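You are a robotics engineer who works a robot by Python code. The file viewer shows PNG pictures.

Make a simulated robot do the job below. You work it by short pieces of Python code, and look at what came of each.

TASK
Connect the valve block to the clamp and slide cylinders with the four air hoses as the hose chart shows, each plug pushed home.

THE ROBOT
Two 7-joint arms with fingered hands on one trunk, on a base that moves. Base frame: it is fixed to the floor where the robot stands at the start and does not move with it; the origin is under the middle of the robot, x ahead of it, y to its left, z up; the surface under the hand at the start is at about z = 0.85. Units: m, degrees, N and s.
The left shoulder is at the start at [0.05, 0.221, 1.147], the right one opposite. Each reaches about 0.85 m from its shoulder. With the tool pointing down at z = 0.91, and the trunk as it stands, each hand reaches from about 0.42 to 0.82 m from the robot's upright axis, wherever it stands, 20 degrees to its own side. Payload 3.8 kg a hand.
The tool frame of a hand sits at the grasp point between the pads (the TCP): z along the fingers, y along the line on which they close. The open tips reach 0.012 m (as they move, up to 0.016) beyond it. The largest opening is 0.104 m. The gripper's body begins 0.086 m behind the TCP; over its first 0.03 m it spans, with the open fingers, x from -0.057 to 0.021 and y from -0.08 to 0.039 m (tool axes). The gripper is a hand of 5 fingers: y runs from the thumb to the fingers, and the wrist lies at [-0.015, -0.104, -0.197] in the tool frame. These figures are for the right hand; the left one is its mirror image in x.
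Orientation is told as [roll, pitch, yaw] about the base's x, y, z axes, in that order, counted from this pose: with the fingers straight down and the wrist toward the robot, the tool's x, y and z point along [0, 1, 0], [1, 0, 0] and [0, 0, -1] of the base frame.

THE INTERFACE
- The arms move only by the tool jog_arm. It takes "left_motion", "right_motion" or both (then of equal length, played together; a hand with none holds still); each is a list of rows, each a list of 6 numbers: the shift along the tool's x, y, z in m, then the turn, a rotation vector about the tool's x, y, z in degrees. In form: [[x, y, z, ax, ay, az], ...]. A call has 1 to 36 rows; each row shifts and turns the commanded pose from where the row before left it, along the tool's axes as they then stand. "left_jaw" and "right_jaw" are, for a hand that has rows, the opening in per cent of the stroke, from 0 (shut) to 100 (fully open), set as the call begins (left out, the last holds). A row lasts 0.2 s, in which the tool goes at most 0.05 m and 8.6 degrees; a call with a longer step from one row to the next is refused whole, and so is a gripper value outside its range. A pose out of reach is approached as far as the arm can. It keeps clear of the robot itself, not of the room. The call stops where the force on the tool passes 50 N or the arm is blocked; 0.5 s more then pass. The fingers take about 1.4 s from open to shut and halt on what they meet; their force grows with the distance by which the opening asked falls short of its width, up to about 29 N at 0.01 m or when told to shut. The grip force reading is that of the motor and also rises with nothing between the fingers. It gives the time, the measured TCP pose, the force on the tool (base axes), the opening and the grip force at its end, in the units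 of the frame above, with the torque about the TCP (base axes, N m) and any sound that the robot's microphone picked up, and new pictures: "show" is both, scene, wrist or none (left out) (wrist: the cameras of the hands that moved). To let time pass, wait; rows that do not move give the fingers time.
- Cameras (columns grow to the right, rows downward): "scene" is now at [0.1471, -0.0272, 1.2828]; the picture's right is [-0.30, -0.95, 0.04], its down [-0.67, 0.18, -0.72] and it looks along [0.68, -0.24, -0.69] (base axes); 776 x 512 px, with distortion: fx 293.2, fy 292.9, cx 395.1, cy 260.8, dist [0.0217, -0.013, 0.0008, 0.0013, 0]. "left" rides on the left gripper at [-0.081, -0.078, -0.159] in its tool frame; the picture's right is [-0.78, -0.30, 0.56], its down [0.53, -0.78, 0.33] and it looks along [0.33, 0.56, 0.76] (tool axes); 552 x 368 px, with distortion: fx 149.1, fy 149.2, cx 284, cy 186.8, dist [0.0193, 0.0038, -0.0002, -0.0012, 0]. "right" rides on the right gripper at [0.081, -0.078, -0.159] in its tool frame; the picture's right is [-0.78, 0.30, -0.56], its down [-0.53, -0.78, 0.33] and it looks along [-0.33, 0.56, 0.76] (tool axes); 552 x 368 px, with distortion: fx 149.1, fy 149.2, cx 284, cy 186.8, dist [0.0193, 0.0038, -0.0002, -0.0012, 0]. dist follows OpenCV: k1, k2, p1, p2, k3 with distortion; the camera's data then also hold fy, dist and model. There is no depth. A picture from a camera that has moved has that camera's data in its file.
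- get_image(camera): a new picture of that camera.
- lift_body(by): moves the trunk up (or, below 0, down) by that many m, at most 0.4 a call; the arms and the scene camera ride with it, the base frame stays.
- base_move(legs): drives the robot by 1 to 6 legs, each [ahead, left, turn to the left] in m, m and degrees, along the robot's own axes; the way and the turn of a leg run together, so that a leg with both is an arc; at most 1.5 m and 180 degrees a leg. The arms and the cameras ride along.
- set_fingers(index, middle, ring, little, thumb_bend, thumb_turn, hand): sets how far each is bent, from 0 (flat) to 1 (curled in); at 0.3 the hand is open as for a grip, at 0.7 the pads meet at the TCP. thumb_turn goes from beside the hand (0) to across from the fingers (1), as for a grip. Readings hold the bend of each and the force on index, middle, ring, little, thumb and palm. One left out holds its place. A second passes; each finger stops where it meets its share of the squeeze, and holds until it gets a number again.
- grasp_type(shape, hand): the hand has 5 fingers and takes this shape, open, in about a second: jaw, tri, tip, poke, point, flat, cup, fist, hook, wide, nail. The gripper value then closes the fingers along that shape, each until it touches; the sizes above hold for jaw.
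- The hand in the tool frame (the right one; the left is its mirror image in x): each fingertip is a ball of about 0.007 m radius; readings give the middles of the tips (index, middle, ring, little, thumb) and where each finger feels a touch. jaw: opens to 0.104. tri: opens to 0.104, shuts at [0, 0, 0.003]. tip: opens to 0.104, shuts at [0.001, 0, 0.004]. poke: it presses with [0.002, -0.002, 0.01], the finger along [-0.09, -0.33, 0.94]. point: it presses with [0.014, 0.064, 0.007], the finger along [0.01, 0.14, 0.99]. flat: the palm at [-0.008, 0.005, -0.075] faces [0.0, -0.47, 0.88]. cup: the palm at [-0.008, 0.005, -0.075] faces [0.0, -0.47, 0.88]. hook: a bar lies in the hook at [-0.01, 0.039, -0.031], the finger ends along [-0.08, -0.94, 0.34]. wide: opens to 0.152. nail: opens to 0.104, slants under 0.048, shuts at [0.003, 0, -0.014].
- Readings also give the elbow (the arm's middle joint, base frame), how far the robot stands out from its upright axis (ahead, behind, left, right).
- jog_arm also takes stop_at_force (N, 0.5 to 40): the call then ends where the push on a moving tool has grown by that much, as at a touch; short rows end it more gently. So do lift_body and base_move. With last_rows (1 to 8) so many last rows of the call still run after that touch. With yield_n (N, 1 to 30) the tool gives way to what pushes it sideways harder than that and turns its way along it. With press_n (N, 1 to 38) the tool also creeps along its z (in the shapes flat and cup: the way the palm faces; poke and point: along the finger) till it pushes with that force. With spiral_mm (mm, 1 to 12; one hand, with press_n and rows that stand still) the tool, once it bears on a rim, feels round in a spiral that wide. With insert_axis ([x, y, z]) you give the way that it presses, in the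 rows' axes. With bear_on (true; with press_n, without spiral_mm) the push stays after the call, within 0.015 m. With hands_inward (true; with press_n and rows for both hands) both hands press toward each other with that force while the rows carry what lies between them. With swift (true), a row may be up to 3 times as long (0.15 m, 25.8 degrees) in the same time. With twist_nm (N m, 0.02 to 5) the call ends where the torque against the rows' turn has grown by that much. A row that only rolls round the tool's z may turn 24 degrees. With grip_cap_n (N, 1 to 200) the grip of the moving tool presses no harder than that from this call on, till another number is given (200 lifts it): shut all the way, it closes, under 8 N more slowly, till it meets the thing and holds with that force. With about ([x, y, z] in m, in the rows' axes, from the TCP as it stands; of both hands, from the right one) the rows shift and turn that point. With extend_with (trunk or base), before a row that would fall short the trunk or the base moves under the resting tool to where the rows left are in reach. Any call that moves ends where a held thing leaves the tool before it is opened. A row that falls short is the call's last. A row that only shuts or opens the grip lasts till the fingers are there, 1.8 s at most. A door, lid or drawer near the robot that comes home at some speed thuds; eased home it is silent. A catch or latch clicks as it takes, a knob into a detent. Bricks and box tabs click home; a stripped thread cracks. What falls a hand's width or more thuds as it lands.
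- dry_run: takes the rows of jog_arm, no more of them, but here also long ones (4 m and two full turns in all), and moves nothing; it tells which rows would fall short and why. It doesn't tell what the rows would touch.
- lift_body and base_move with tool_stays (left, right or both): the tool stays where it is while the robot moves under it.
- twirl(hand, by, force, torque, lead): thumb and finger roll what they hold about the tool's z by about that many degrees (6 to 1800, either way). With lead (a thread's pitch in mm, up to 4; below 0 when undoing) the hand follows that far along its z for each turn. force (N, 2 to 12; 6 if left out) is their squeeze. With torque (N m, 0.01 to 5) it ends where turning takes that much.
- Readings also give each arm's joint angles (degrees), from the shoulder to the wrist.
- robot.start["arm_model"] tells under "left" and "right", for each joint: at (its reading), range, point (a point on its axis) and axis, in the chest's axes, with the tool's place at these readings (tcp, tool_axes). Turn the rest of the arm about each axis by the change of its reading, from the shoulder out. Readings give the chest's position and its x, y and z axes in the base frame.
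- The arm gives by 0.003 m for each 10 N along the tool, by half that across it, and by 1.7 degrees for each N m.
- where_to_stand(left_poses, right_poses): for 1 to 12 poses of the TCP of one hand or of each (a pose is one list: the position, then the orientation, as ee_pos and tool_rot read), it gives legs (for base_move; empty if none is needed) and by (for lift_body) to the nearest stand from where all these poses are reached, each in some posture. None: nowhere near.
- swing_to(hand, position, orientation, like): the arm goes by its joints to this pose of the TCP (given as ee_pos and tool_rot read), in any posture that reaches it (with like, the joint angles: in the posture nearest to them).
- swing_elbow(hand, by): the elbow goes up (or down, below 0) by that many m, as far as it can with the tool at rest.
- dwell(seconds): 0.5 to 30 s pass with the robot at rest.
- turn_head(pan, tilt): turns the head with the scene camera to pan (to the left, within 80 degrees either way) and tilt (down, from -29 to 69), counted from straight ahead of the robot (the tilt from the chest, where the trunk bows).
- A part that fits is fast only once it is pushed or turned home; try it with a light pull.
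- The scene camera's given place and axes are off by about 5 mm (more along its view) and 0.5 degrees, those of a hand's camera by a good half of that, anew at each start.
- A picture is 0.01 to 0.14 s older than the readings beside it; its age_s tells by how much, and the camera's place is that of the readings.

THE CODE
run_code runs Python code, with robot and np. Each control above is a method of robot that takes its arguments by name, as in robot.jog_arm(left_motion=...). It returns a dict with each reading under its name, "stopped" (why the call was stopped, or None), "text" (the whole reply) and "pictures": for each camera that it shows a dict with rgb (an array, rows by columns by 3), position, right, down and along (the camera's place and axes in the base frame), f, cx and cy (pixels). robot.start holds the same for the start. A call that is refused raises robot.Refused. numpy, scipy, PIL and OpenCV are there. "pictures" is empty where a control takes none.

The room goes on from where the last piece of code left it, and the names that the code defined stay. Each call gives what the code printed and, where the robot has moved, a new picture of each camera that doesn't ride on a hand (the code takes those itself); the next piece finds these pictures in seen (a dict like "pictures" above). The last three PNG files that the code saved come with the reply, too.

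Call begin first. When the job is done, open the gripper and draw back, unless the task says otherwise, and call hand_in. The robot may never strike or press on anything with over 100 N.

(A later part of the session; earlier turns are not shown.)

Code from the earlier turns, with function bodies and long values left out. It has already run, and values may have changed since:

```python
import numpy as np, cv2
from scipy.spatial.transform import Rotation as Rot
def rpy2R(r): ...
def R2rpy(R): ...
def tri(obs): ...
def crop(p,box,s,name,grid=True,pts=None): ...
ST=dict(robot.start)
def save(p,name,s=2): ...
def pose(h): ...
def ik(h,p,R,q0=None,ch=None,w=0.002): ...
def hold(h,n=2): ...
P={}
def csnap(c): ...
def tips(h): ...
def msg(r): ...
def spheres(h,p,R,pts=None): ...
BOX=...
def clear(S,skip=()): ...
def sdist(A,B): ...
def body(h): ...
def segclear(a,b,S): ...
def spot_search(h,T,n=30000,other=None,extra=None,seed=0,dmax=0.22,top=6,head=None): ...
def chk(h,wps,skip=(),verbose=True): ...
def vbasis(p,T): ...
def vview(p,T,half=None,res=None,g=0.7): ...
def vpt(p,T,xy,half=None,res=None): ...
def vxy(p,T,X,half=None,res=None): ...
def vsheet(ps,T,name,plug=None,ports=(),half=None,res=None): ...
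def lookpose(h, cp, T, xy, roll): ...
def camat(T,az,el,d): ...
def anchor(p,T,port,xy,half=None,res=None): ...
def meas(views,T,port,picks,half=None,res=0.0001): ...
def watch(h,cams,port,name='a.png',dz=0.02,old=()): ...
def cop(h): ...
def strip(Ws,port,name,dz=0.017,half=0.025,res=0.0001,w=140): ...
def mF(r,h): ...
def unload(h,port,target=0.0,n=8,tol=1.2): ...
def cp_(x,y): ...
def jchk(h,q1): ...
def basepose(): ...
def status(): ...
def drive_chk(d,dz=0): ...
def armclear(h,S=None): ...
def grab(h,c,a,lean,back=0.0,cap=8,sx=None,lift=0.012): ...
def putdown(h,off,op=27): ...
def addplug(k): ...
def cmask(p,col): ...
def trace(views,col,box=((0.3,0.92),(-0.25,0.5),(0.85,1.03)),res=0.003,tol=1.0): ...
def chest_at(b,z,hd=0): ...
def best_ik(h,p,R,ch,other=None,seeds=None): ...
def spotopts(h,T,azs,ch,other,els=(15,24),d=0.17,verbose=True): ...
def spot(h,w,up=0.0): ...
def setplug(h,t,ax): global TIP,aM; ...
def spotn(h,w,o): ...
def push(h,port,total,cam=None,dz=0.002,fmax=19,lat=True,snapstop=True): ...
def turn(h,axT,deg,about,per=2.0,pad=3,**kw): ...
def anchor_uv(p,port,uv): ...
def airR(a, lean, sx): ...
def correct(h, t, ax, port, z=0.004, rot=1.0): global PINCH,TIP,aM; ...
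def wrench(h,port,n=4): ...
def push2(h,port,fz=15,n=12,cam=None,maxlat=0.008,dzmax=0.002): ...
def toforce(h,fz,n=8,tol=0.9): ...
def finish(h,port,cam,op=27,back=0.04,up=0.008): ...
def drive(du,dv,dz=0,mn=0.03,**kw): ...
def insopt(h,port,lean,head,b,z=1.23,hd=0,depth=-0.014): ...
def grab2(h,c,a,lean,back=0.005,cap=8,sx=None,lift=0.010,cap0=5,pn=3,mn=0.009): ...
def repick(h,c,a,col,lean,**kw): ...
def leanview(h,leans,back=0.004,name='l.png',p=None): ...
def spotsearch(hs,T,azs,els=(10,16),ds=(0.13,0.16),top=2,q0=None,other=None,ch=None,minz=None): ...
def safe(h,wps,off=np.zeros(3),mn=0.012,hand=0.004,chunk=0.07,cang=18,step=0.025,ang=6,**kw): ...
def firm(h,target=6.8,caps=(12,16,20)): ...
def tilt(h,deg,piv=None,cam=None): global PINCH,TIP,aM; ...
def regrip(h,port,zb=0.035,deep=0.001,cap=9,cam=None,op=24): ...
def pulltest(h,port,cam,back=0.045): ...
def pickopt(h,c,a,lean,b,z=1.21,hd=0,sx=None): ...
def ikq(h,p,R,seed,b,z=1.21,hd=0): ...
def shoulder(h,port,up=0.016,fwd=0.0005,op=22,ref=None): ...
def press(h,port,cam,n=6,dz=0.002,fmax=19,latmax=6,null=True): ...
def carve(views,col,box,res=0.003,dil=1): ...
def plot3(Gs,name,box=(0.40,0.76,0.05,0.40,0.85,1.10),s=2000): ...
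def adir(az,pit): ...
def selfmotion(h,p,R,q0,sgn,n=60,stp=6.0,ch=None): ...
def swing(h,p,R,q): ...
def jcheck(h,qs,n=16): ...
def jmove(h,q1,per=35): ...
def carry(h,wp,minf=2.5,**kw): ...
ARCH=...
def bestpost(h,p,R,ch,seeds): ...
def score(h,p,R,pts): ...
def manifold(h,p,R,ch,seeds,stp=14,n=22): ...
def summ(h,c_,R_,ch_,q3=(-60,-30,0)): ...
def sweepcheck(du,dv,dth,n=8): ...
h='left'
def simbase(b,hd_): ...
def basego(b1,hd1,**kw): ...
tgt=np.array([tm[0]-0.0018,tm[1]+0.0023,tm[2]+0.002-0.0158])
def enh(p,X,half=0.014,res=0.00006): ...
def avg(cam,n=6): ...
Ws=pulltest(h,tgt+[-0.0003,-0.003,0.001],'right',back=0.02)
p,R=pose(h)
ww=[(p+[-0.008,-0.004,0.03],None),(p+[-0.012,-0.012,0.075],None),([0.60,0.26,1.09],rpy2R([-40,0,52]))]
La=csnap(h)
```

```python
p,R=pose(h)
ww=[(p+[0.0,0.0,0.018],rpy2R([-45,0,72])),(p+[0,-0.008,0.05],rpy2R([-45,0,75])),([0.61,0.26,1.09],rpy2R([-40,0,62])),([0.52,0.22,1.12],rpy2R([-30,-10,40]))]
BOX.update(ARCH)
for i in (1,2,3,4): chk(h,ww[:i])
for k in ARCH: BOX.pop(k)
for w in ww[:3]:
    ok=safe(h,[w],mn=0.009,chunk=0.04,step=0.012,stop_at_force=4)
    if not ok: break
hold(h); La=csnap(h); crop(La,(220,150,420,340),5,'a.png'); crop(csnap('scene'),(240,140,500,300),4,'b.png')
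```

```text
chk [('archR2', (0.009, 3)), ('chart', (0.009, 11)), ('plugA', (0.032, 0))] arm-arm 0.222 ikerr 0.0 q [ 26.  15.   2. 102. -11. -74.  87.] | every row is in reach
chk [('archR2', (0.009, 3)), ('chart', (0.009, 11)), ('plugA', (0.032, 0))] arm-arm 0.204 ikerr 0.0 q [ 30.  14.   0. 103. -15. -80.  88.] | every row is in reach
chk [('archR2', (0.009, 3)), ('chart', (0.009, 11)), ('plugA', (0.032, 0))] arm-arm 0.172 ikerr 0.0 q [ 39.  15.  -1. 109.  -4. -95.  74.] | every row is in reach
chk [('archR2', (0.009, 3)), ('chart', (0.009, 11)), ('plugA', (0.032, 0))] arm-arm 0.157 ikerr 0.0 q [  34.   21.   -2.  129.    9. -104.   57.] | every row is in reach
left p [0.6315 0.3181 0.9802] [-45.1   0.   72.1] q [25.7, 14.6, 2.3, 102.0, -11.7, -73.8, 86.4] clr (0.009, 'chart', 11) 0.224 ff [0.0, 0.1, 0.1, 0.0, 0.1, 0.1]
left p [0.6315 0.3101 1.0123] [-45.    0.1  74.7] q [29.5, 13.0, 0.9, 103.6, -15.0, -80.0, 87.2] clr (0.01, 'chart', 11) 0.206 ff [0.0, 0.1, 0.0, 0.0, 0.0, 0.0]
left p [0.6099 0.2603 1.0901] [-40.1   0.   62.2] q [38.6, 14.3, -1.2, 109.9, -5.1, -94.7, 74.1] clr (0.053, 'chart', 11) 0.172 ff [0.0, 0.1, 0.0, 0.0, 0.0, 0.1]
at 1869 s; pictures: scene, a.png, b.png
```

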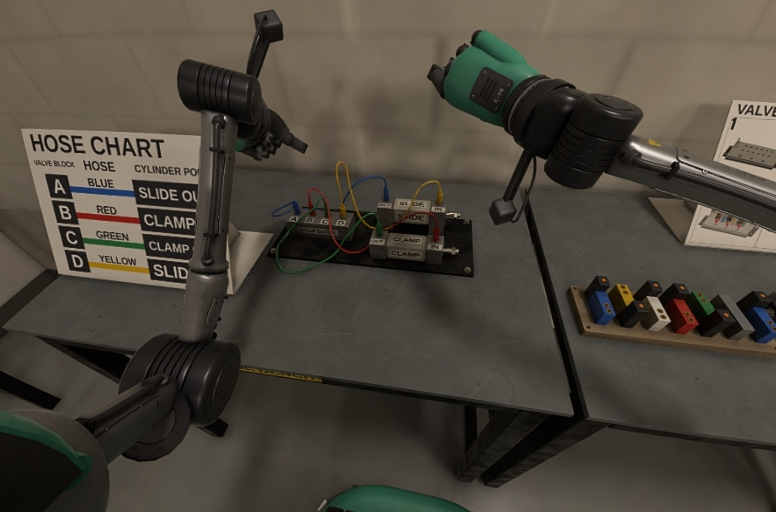

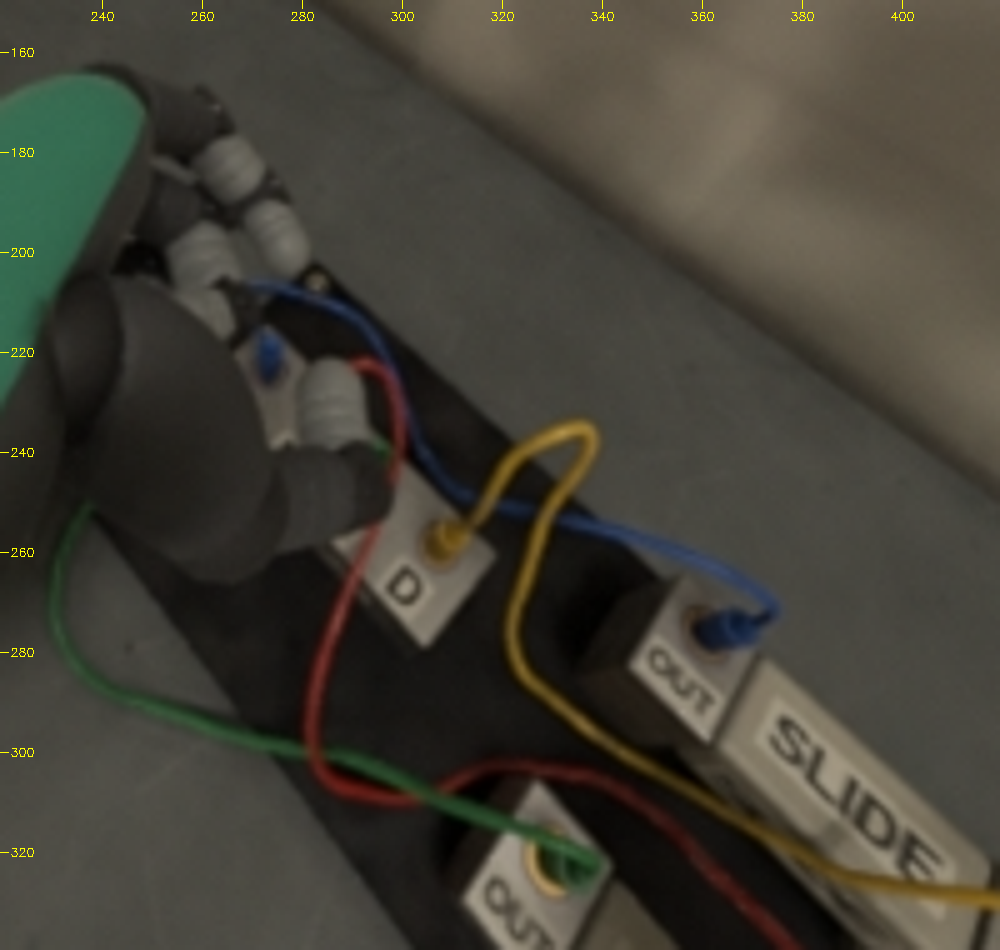

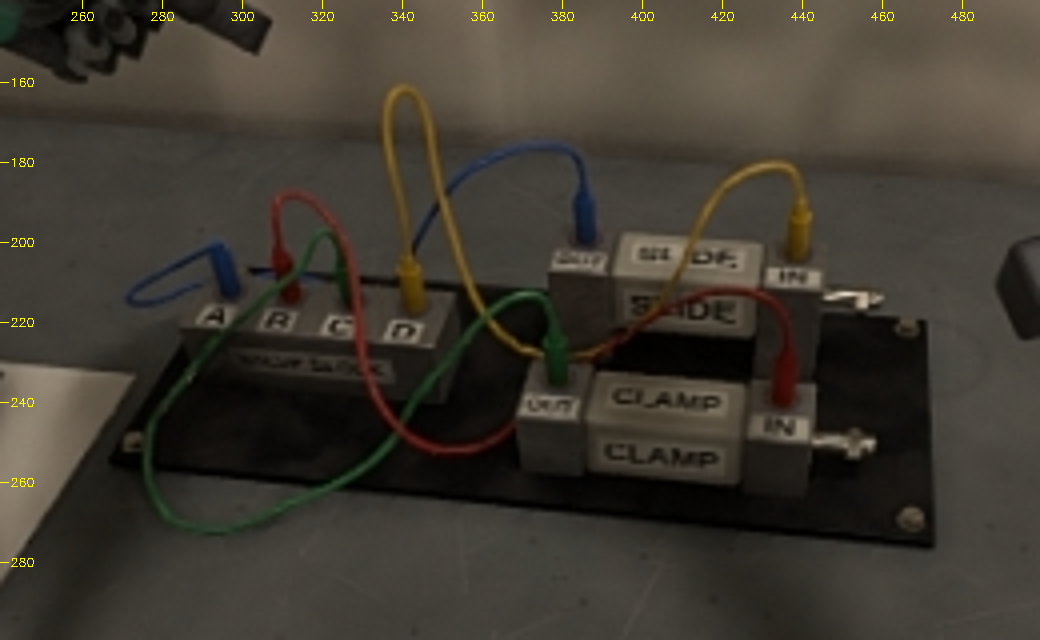

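```python
print(P)
from PIL import Image
for cam in ['scene','left','right']:
    r=robot.get_image(camera=cam)
    im=Image.fromarray(r['pictures'][cam]['rgb'])
    im=im.resize((im.width*2,im.height*2),Image.LANCZOS)
    im.save(f'/tmp/fin_{cam}.png')
```

```text
{'A': array([0.6484, 0.3165, 0.9042]), 'B': array([0.6482, 0.2781, 0.9043]), 'C': array([0.6478, 0.2405, 0.9044]), 'D': array([0.6473, 0.2026, 0.9046]), 'SO': array([0.6932, 0.1059, 0.9289]), 'SI': array([ 0.6926, -0.018 ,  0.9289]), 'CO': array([0.5965, 0.1067, 0.9028]), 'CI': array([ 0.5958, -0.0173,  0.9028])}
at 1869 s; pictures: fin_scene.png, fin_left.png, fin_right.png
```

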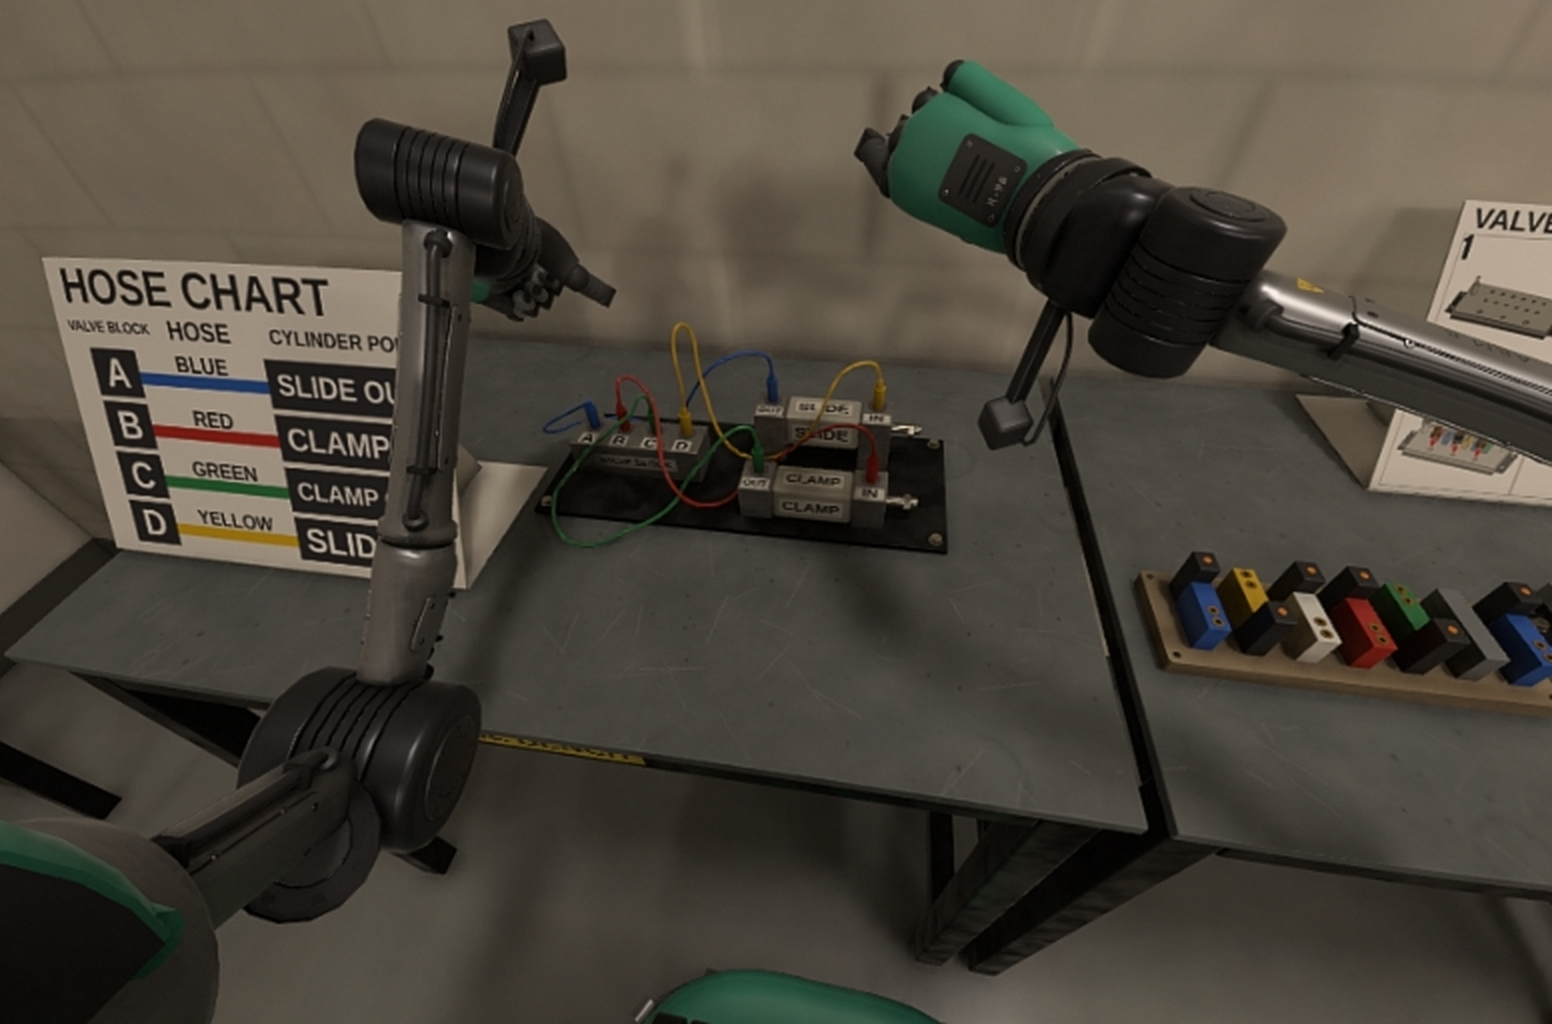

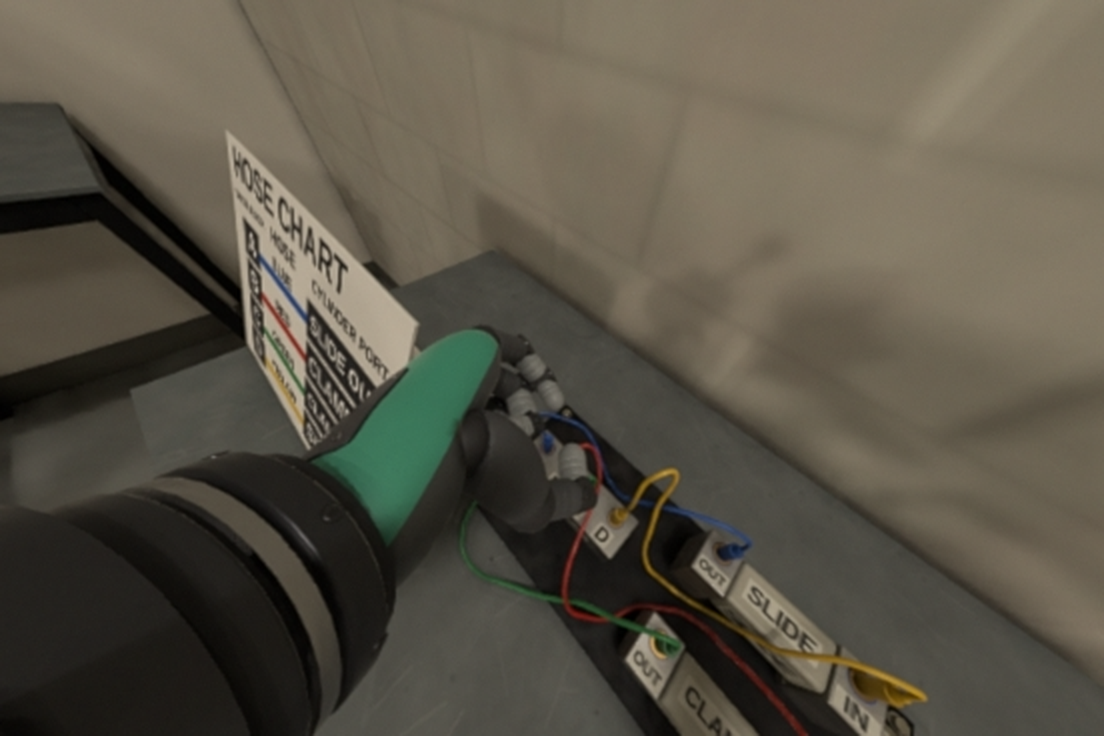

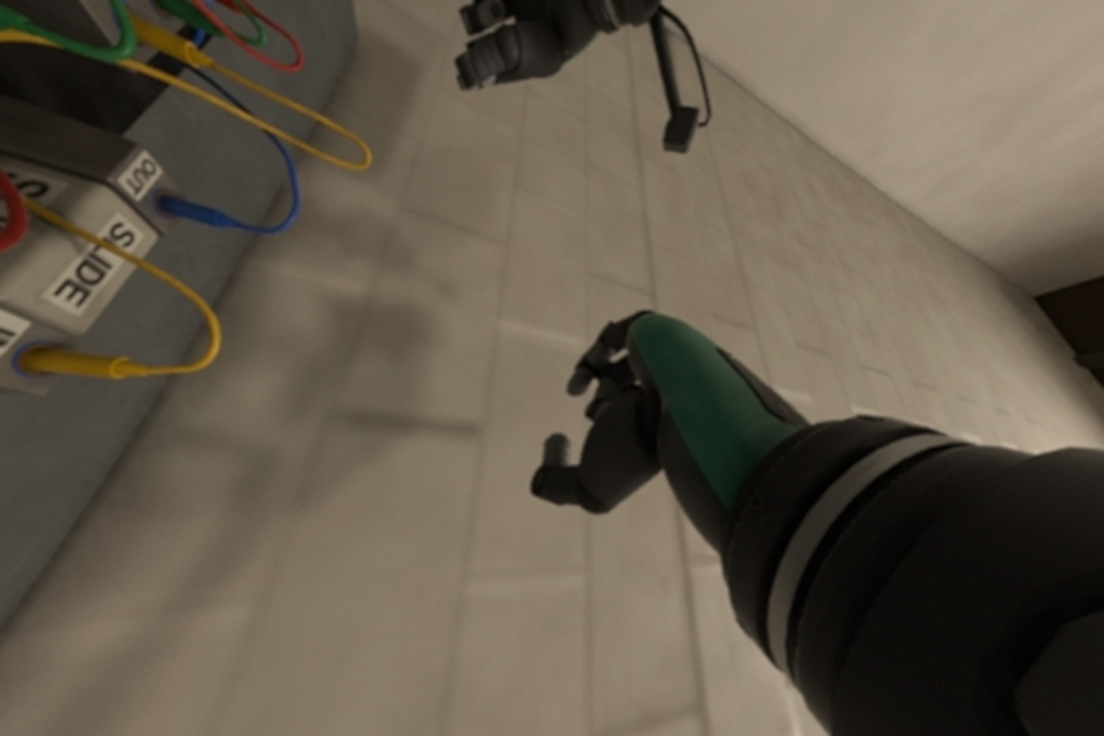

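```python
ok=safe('left',[([0.52,0.22,1.12],rpy2R([-30,-10,40]))])
print(ok)
status()
s=csnap('scene')
crop(s,(255,150,485,290),6,'/tmp/a.png',grid=False)
l=csnap('left'); save(l,'/tmp/b.png',2)
```

```text
left p [0.5204 0.2198 1.1202] [-30.1 -10.   40.1] q [33.7, 20.8, -1.6, 129.7, 8.0, -104.3, 56.9] clr (0.089, 'table', 20) 0.157 ff [0.1, 0.1, 0.0, 0.0, 0.1, 0.0]
True
base (array([-0.0089, -0.0162]), -2.5) chest [-0.0143 -0.018   1.2102] [-0.28, 0.176]
left [0.5204 0.2198 1.1202] [-30. -10.  40.] [33.7, 20.8, -1.6, 129.7, 8.0, -104.3, 56.9] [('table', (0.089, 20)), ('chart', (0.113, 8)), ('plugD', (0.207, 0))]
right [ 0.6008 -0.0408  1.202 ] [-80. -20.  85.] [84.7, 43.0, -78.3, 112.8, -2.0, -33.5, 15.3] [('other', (0.218, 20)), ('plugCI', (0.227, 15)), ('plugSI', (0.238, 0))]
arm-arm 0.157
at 1871 s; pictures: scene, a.png, b.png
```

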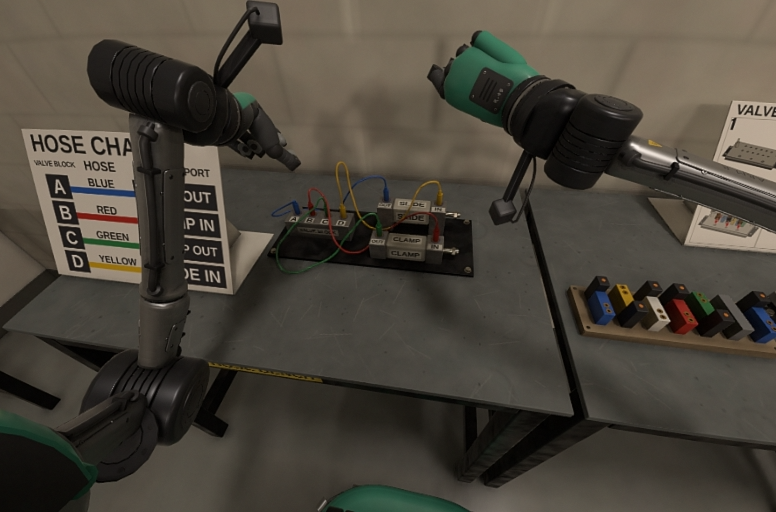

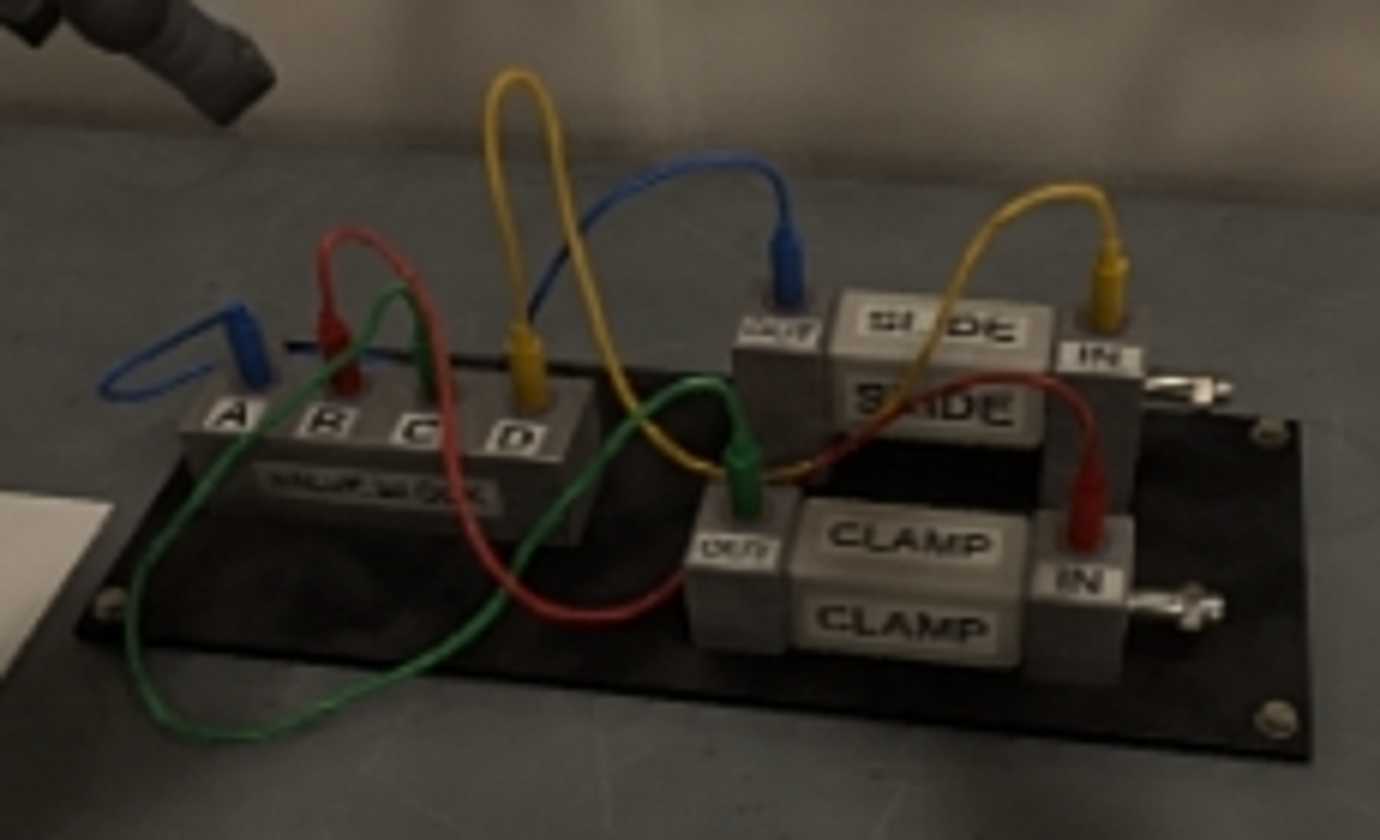

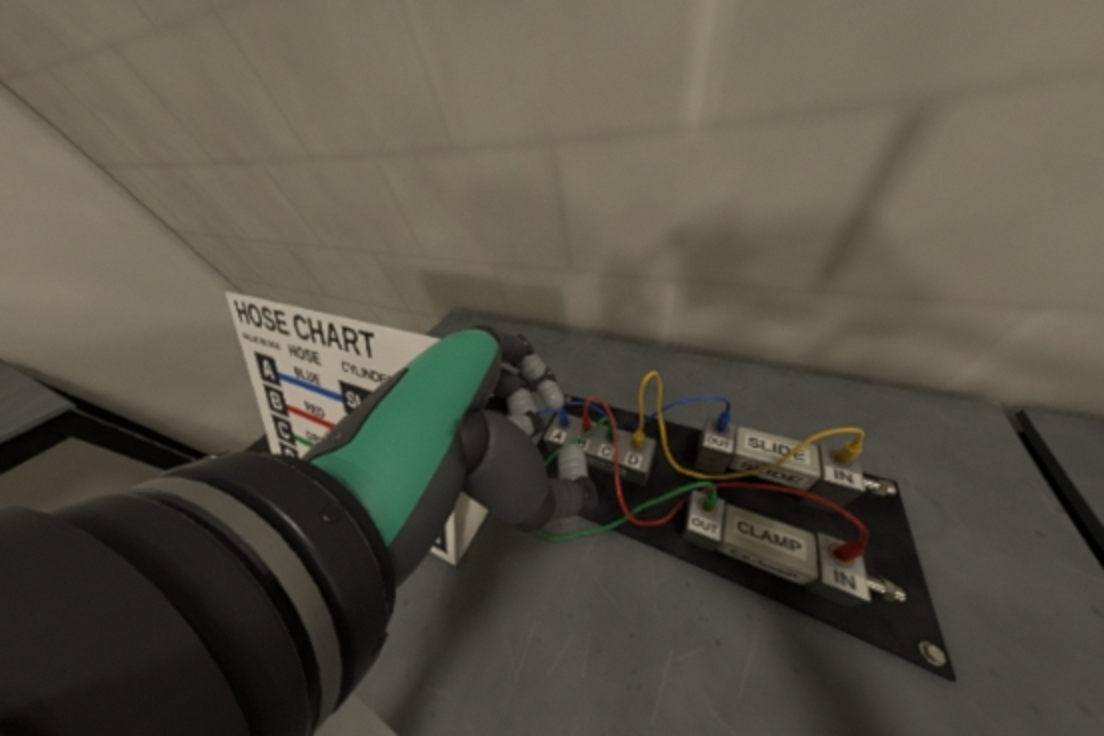

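```python
TA=P['A']+[0,0.01,0.04]
BOXsave=dict(BOX); BOX.update(ARCH)
SP=spotsearch('left',TA,[200,225,250],els=(30,50),ds=(0.17,0.22),top=2,minz=1.0)
```

```text
az 200 clr 0.069 ('chart', 50, 0.22, (1.3, -0.4), 45) [0.7018 0.3301 1.1349] [ 72.   5. -50.] [ 55.  48. -32.  92.  25. -51. -47.]
 az 200 clr 0.06 ('chart', 50, 0.22, (0.9, -0.1), 30) [0.7017 0.3307 1.0906] [ 58.   5. -51.] [ 54.  41. -24.  85.  34. -59. -55.]
 az 225 clr 0.07 ('chart', 50, 0.22, (1.3, -0.4), 45) [0.6953 0.3524 1.1349] [ 72.   5. -25.] [ 62.  38. -38.  85.  -1. -70. -28.]
 az 225 clr 0.066 ('archG', 30, 0.22, (1.3, -0.4), 45) [0.647  0.3041 1.141 ] [ 91.  -2. -24.] [ 53.  42. -46. 101. -25. -74. -16.]
 az 250 clr 0.049 ('archY2', 50, 0.22, (0.9, -0.1), 45) [0.7093 0.3525 1.0853] [ 60.  14. -12.] [ 71.  23. -37.  59.  -3. -79. -27.]
 az 250 clr 0.048 ('archY2', 50, 0.22, (0.9, -0.1), 30) [0.6794 0.37   1.0906] [58.  5. -1.] [ 68.  27. -36.  67.  -8. -86. -12.]
at 1871 s; pictures: none, as the robot has not moved
```

```python
s=avg('scene',4); l=avg('left',4)
G=carve([s,l],'blue',(0.62,0.78,0.20,0.42,0.85,0.99),res=0.002,dil=1)
print(len(G))
plot3([(G,(80,140,255))],'/tmp/c.png',box=(0.58,0.80,0.18,0.42,0.85,1.0),s=2500)
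Image.fromarray(np.hstack([enh(s,P['A']+[0.01,0.02,0.02],half=0.06,res=0.0002),enh(l,P['A']+[0.01,0.02,0.02],half=0.06,res=0.0002)])).save('/tmp/d.png')
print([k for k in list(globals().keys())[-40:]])
```

```text
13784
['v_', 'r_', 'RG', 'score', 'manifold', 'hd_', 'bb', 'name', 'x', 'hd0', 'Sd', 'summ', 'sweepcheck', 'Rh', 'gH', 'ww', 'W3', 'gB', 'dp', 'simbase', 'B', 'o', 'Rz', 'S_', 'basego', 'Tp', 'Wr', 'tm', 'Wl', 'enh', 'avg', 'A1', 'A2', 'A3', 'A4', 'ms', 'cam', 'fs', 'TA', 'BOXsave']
at 1871 s; pictures: c.png, d.png
```

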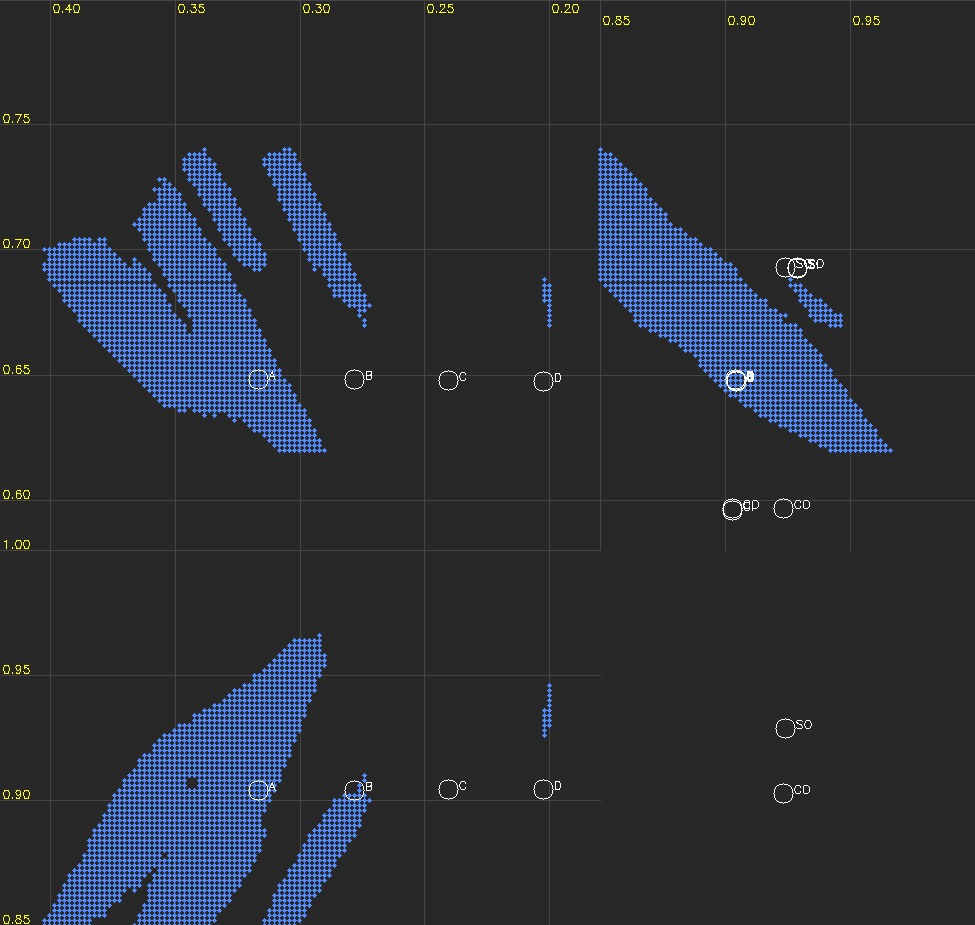

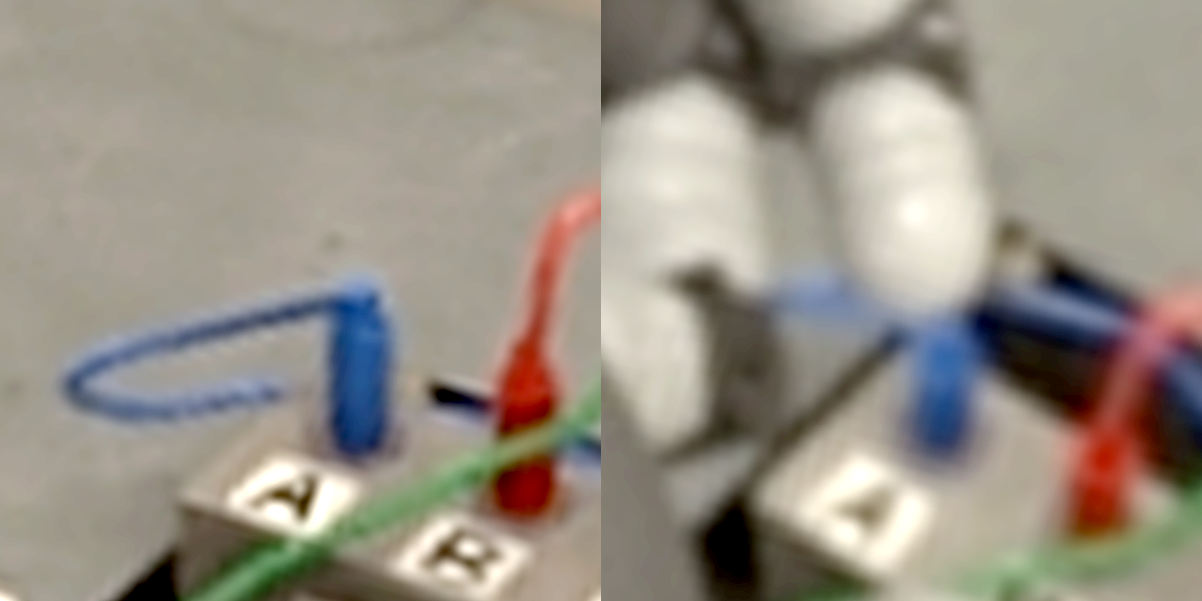

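```python
for k in ['A1','A2','A3','A4','Wl','Wr','W3','ms','Tp','tm']:
    v=globals()[k]
    print(k,type(v), (len(v) if hasattr(v,'__len__') else ''), (v['position'] if isinstance(v,dict) and 'position' in v else (v if isinstance(v,np.ndarray) and v.size<10 else '')))
ims=[]
for k in ['A1','A2','A3','A4']:
    v=globals()[k]
    if isinstance(v,dict) and 'rgb' in v: ims.append(enh(v,P['A']+[0.0,0.01,0.04],half=0.07,res=0.00035))
if ims: Image.fromarray(np.hstack(ims)).save('/tmp/e.png')
```

```text
A1 <class 'dict'> 16 [0.5312 0.2939 1.0795]
A2 <class 'dict'> 16 [0.4895 0.1117 0.99  ]
A3 <class 'dict'> 16 [0.5299 0.2931 1.0769]
A4 <class 'dict'> 16 [0.4894 0.1115 0.9901]
Wl <class 'dict'> 16 [0.5317 0.2946 1.0764]
Wr <class 'dict'> 16 [0.586  0.1002 1.0483]
W3 <class 'dict'> 16 [0.8419 0.2836 1.0273]
ms <class 'list'> 2 
Tp <class 'numpy.ndarray'> 3 [0.747  0.3292 0.989 ]
tm <class 'numpy.ndarray'> 3 [0.6484 0.3178 0.9169]
at 1871 s; pictures: e.png
```

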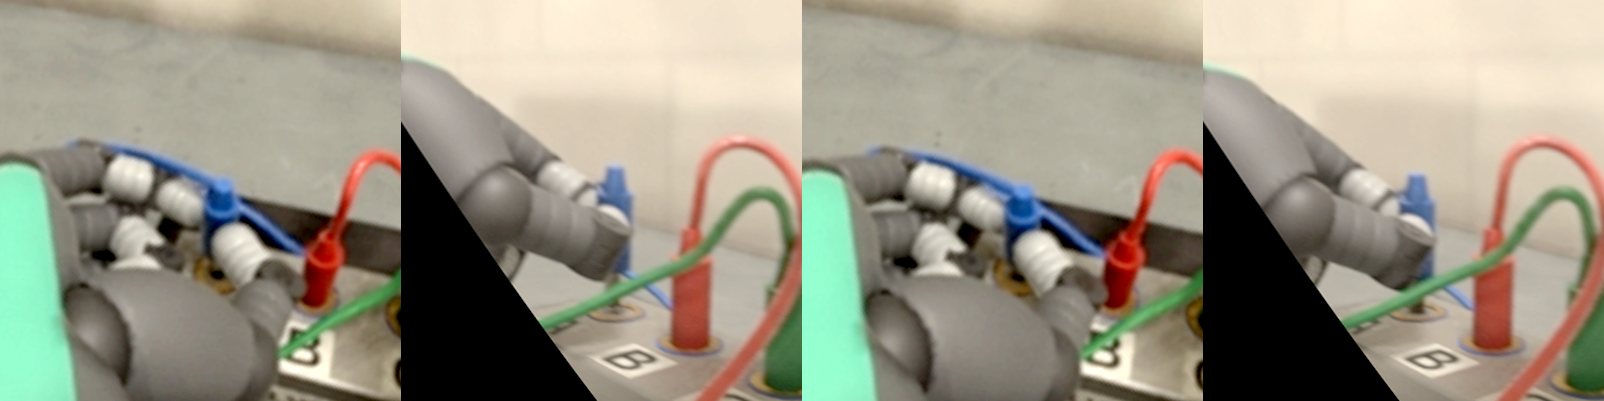

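```python
h='left'; print(tips('left')); p_,R_=pose('left'); print((tips('left')-p_)@R_)
THo=np.array([-0.003,-0.028,-0.016])   # middle of the thumb's last link, tool frame
BT=P['A']+[0,0,0.037]
def Rwork(yaw,roll,pit=0): return rpy2R([0,0,yaw])@Rot.from_rotvec([0,np.radians(roll),0]).as_matrix()@Rot.from_rotvec([np.radians(pit),0,0]).as_matrix()
q0_=np.array(ST['left_joint angles'])
for yaw in (-20,0,20):
  for roll in (10,20,30,40):
    Rw=Rwork(yaw,roll); out=[]
    for X in (BT+[-0.025,0.03,-0.028],BT+[0,0.03,-0.028],BT+[0,0,0.018]):
        pw=X-Rw@THo; q,e1,e2,pts=ik('left',pw,Rw,q0_); S=spheres('left',pw,Rw,pts); c=clear(S,skip=('plugA','valve'))
        out.append((list(c.items())[0],c['chart'],round(e1,3)))
    print(yaw,roll,np.round(R2rpy(Rw)),np.round(Rw[:,2],2),out,np.round(q))
```

```text
[[0.5307 0.2339 1.1375]
 [0.4924 0.2374 1.1558]
 [0.4777 0.2496 1.1545]
 [0.4697 0.2582 1.1533]
 [0.4985 0.2086 1.1304]]
[[-0.0035  0.0197 -0.0143]
 [ 0.0088 -0.0038 -0.0477]
 [ 0.0254 -0.0073 -0.0565]
 [ 0.0361 -0.0081 -0.0614]
 [-0.0023 -0.0219 -0.0151]]
-20 10 [ 10.  -0. -20.] [ 0.06  0.16 -0.98] [(('chart', (-0.034, 14)), (-0.034, 14), np.float64(0.0)), (('chart', (-0.033, 14)), (-0.033, 14), np.float64(0.0)), (('chart', (-0.003, 14)), (-0.003, 14), np.float64(0.0))] [ 53.  25. -10.  64.  31. -73. -24.]
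-20 20 [ 20.   0. -20.] [ 0.12  0.32 -0.94] [(('chart', (-0.005, 14)), (-0.005, 14), np.float64(0.0)), (('chart', (-0.008, 14)), (-0.008, 14), np.float64(0.0)), (('archR2', (0.013, 6)), (0.024, 14), np.float64(0.0))] [ 51.  28. -17.  70.  25. -70. -20.]
-20 30 [ 30.   0. -20.] [ 0.17  0.47 -0.87] [(('archR2', (-0.002, 11)), (0.023, 14), np.float64(0.0)), (('archR2', (-0.002, 11)), (0.02, 14), np.float64(0.0)), (('archR2', (0.008, 6)), (0.052, 14), np.float64(0.0))] [ 49.  30. -23.  75.  18. -67. -15.]
-20 40 [ 40.   0. -20.] [ 0.22  0.6  -0.77] [(('archR2', (-0.015, 11)), (0.047, 13), np.float64(0.0)), (('archR2', (-0.015, 11)), (0.046, 14), np.float64(0.0)), (('archR2', (0.003, 9)), (0.076, 13), np.float64(0.0))] [ 48.  32. -29.  78.  10. -66. -11.]
0 10 [10.  0.  0.] [ 0.    0.17 -0.98] [(('chart', (-0.009, 14)), (-0.009, 14), np.float64(0.0)), (('chart', (-0.009, 14)), (-0.009, 14), np.float64(0.0)), (('archR2', (0.014, 9)), (0.022, 14), np.float64(0.0))] [ 53.  25. -14.  66.  18. -74.   0.]
0 20 [20.  0.  0.] [ 0.    0.34 -0.94] [(('archR2', (0.014, 12)), (0.021, 14), np.float64(0.0)), (('archR2', (0.014, 12)), (0.022, 14), np.float64(0.0)), (('archR2', (0.009, 9)), (0.052, 14), np.float64(0.0))] [ 53.  25. -20.  68.  11. -75.   2.]
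0 30 [30.  0.  0.] [ 0.    0.5  -0.87] [(('archR2', (-0.002, 12)), (0.05, 13), np.float64(0.0)), (('archR2', (-0.002, 12)), (0.052, 14), np.float64(0.0)), (('archR2', (0.003, 9)), (0.078, 13), np.float64(0.0))] [ 54.  25. -26.  68.   4. -75.   4.]
0 40 [40.  0.  0.] [ 0.    0.64 -0.77] [(('archR2', (-0.017, 12)), (0.072, 13), np.float64(0.0)), (('archR2', (-0.018, 12)), (0.081, 14), np.float64(0.0)), (('archR2', (-0.003, 9)), (0.1, 13), np.float64(0.0))] [ 54.  25. -32.  68.  -4. -76.   5.]
20 10 [10.  0. 20.] [-0.06  0.16 -0.98] [(('archY2', (0.004, 15)), (0.014, 14), np.float64(0.0)), (('archY2', (-0.011, 15)), (0.017, 14), np.float64(0.0)), (('archR2', (0.009, 9)), (0.047, 13), np.float64(0.0))] [ 55.  23. -17.  64.   6. -79.  21.]
20 20 [20.  0. 20.] [-0.12  0.32 -0.94] [(('archY2', (-0.008, 15)), (0.044, 14), np.float64(0.0)), (('archY2', (-0.028, 15)), (0.049, 14), np.float64(0.0)), (('archY2', (-0.005, 15)), (0.071, 13), np.float64(0.0))] [ 58.  21. -23.  61.  -1. -82.  21.]
20 30 [30.  0. 20.] [-0.17  0.47 -0.87] [(('archY2', (-0.014, 15)), (0.069, 13), np.float64(0.0)), (('archY2', (-0.028, 15)), (0.08, 14), np.float64(0.0)), (('archY2', (-0.028, 15)), (0.095, 13), np.float64(0.0))] [ 60.  19. -28.  56.  -7. -83.  20.]
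20 40 [40.  0. 20.] [-0.22  0.6  -0.77] [(('archY2', (-0.018, 15)), (0.082, 7), np.float64(0.0)), (('archY2', (-0.028, 15)), (0.093, 0), np.float64(0.0)), (('archY2', (-0.015, 15)), (0.114, 12), np.float64(0.0))] [ 63.  16. -33.  50. -14. -84.  19.]
at 1871 s; pictures: none, as the robot has not moved
```

```python
Rw=rpy2R([27,0,0]); wp=[([0.60,0.24,1.12],rpy2R([0,0,20])),([0.675,0.31,1.06],Rw)]
c,okr=chk('left',wp)
if c>0.02 and okr:
    print(safe('left',wp,mn=0.02)); hold('left')
    l2=avg('left',4); s2=avg('scene',3)
    Image.fromarray(np.hstack([enh(s2,P['A']+[0.01,0.02,0.02],half=0.07,res=0.0002),enh(l2,P['A']+[0.01,0.02,0.02],half=0.07,res=0.0002)])).save('/tmp/d.png')
    save(l2,'/tmp/b.png',2); print(l2['position'])
```

```text
chk [('archY2', (0.064, 0)), ('archB', (0.073, 0)), ('archR2', (0.075, 0))] arm-arm 0.099 ikerr 0.0 q [ 66.  27. -29.  71.  12. -87.   2.] | every row is in reach
left p [0.6744 0.311  1.0598] [27.  -0.3 -0.2] q [65.8, 28.2, -29.9, 72.4, 13.1, -87.6, 2.9] clr (0.088, 'archY2', 11) 0.128 ff [0.0, 0.0, 0.1, 0.1, 0.1, 0.0]
True
[0.5964 0.1639 1.1654]
at 1876 s; pictures: scene, d.png, b.png
```

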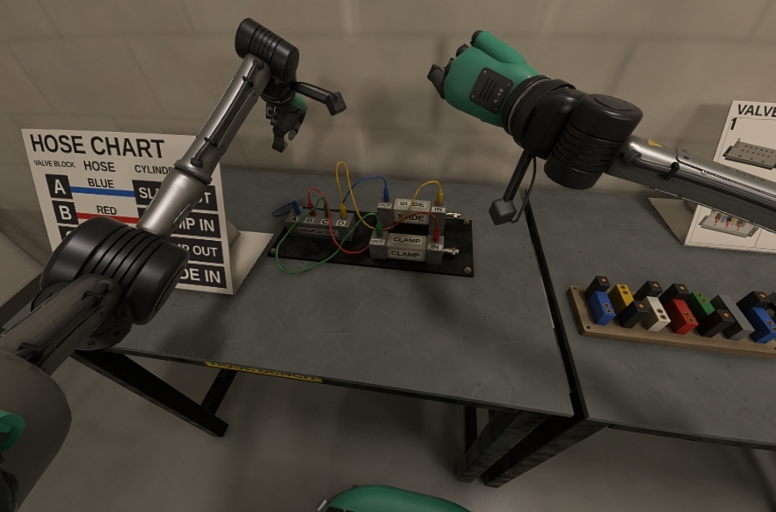

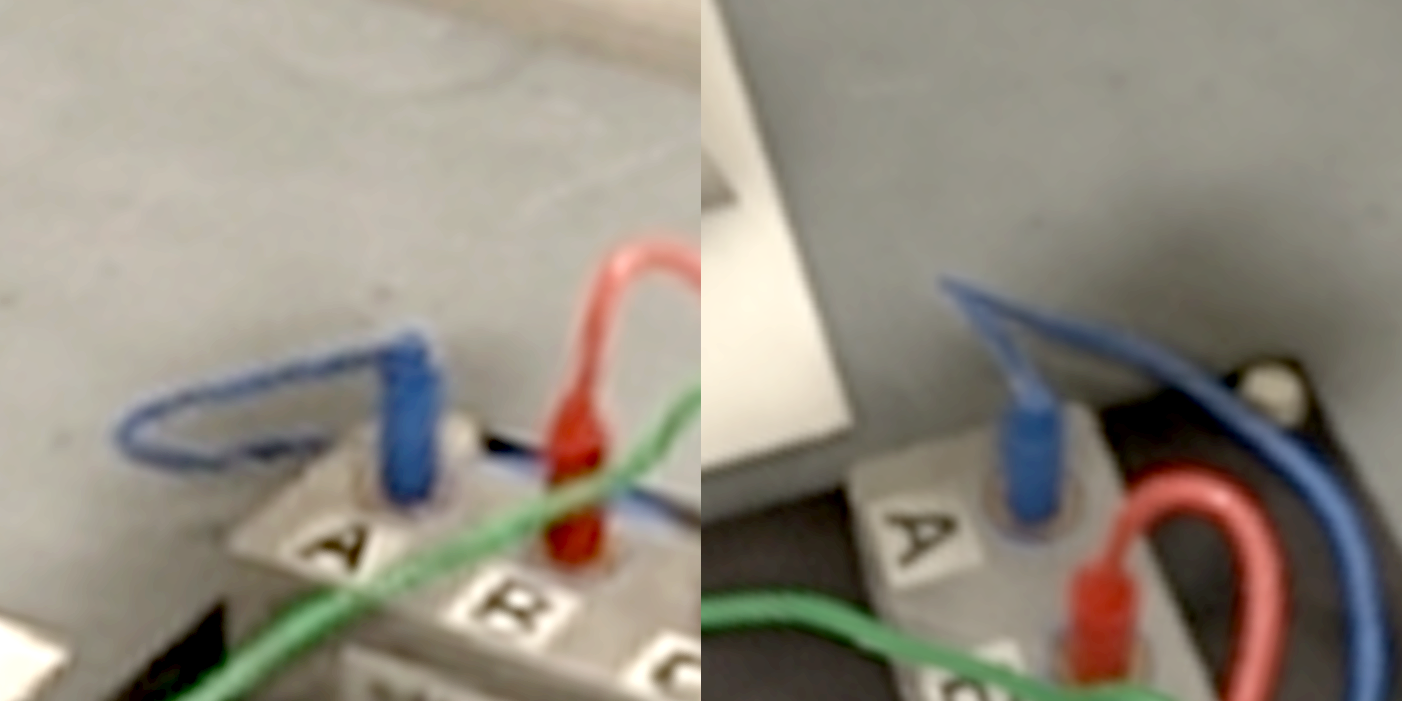

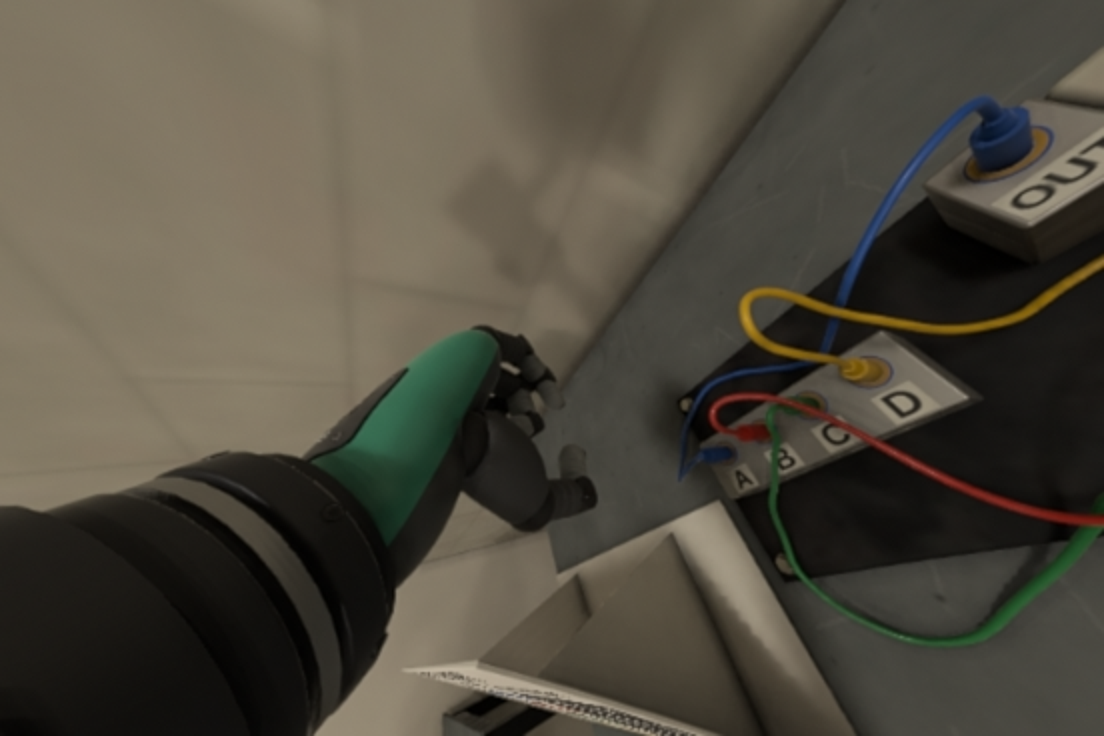

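```python
T_=P['A']+[0.01,0.02,0.02]
for a_,b_ in [((122,437),(240,283)),((408,342),(325,392))]:
    print(tri([(s2,vpt(s2,T_,a_,0.07,0.0002)),(l2,vpt(l2,T_,b_,0.07,0.0002))]))
G=carve([s2,l2],'blue',(0.62,0.78,0.20,0.45,0.85,0.97),res=0.002,dil=0)
Gg=carve([s2,l2],'green',(0.52,0.70,0.20,0.40,0.85,0.99),res=0.002,dil=0)
Gr=carve([s2,l2],'red',(0.55,0.70,0.18,0.32,0.85,1.01),res=0.002,dil=0)
plot3([(G,(80,140,255)),(Gg,(60,200,90)),(Gr,(255,60,60))],'/tmp/c.png',box=(0.52,0.78,0.18,0.45,0.85,1.02),s=2500)
```

```text
(array([0.6493, 0.3876, 0.8903]), [array([-0.2, -0.1]), array([ 0.2, -0.1])])
(array([0.6467, 0.3166, 0.9399]), [array([-0.4, -0.2]), array([ 0.5, -0.3])])
at 1876 s; pictures: c.png
```

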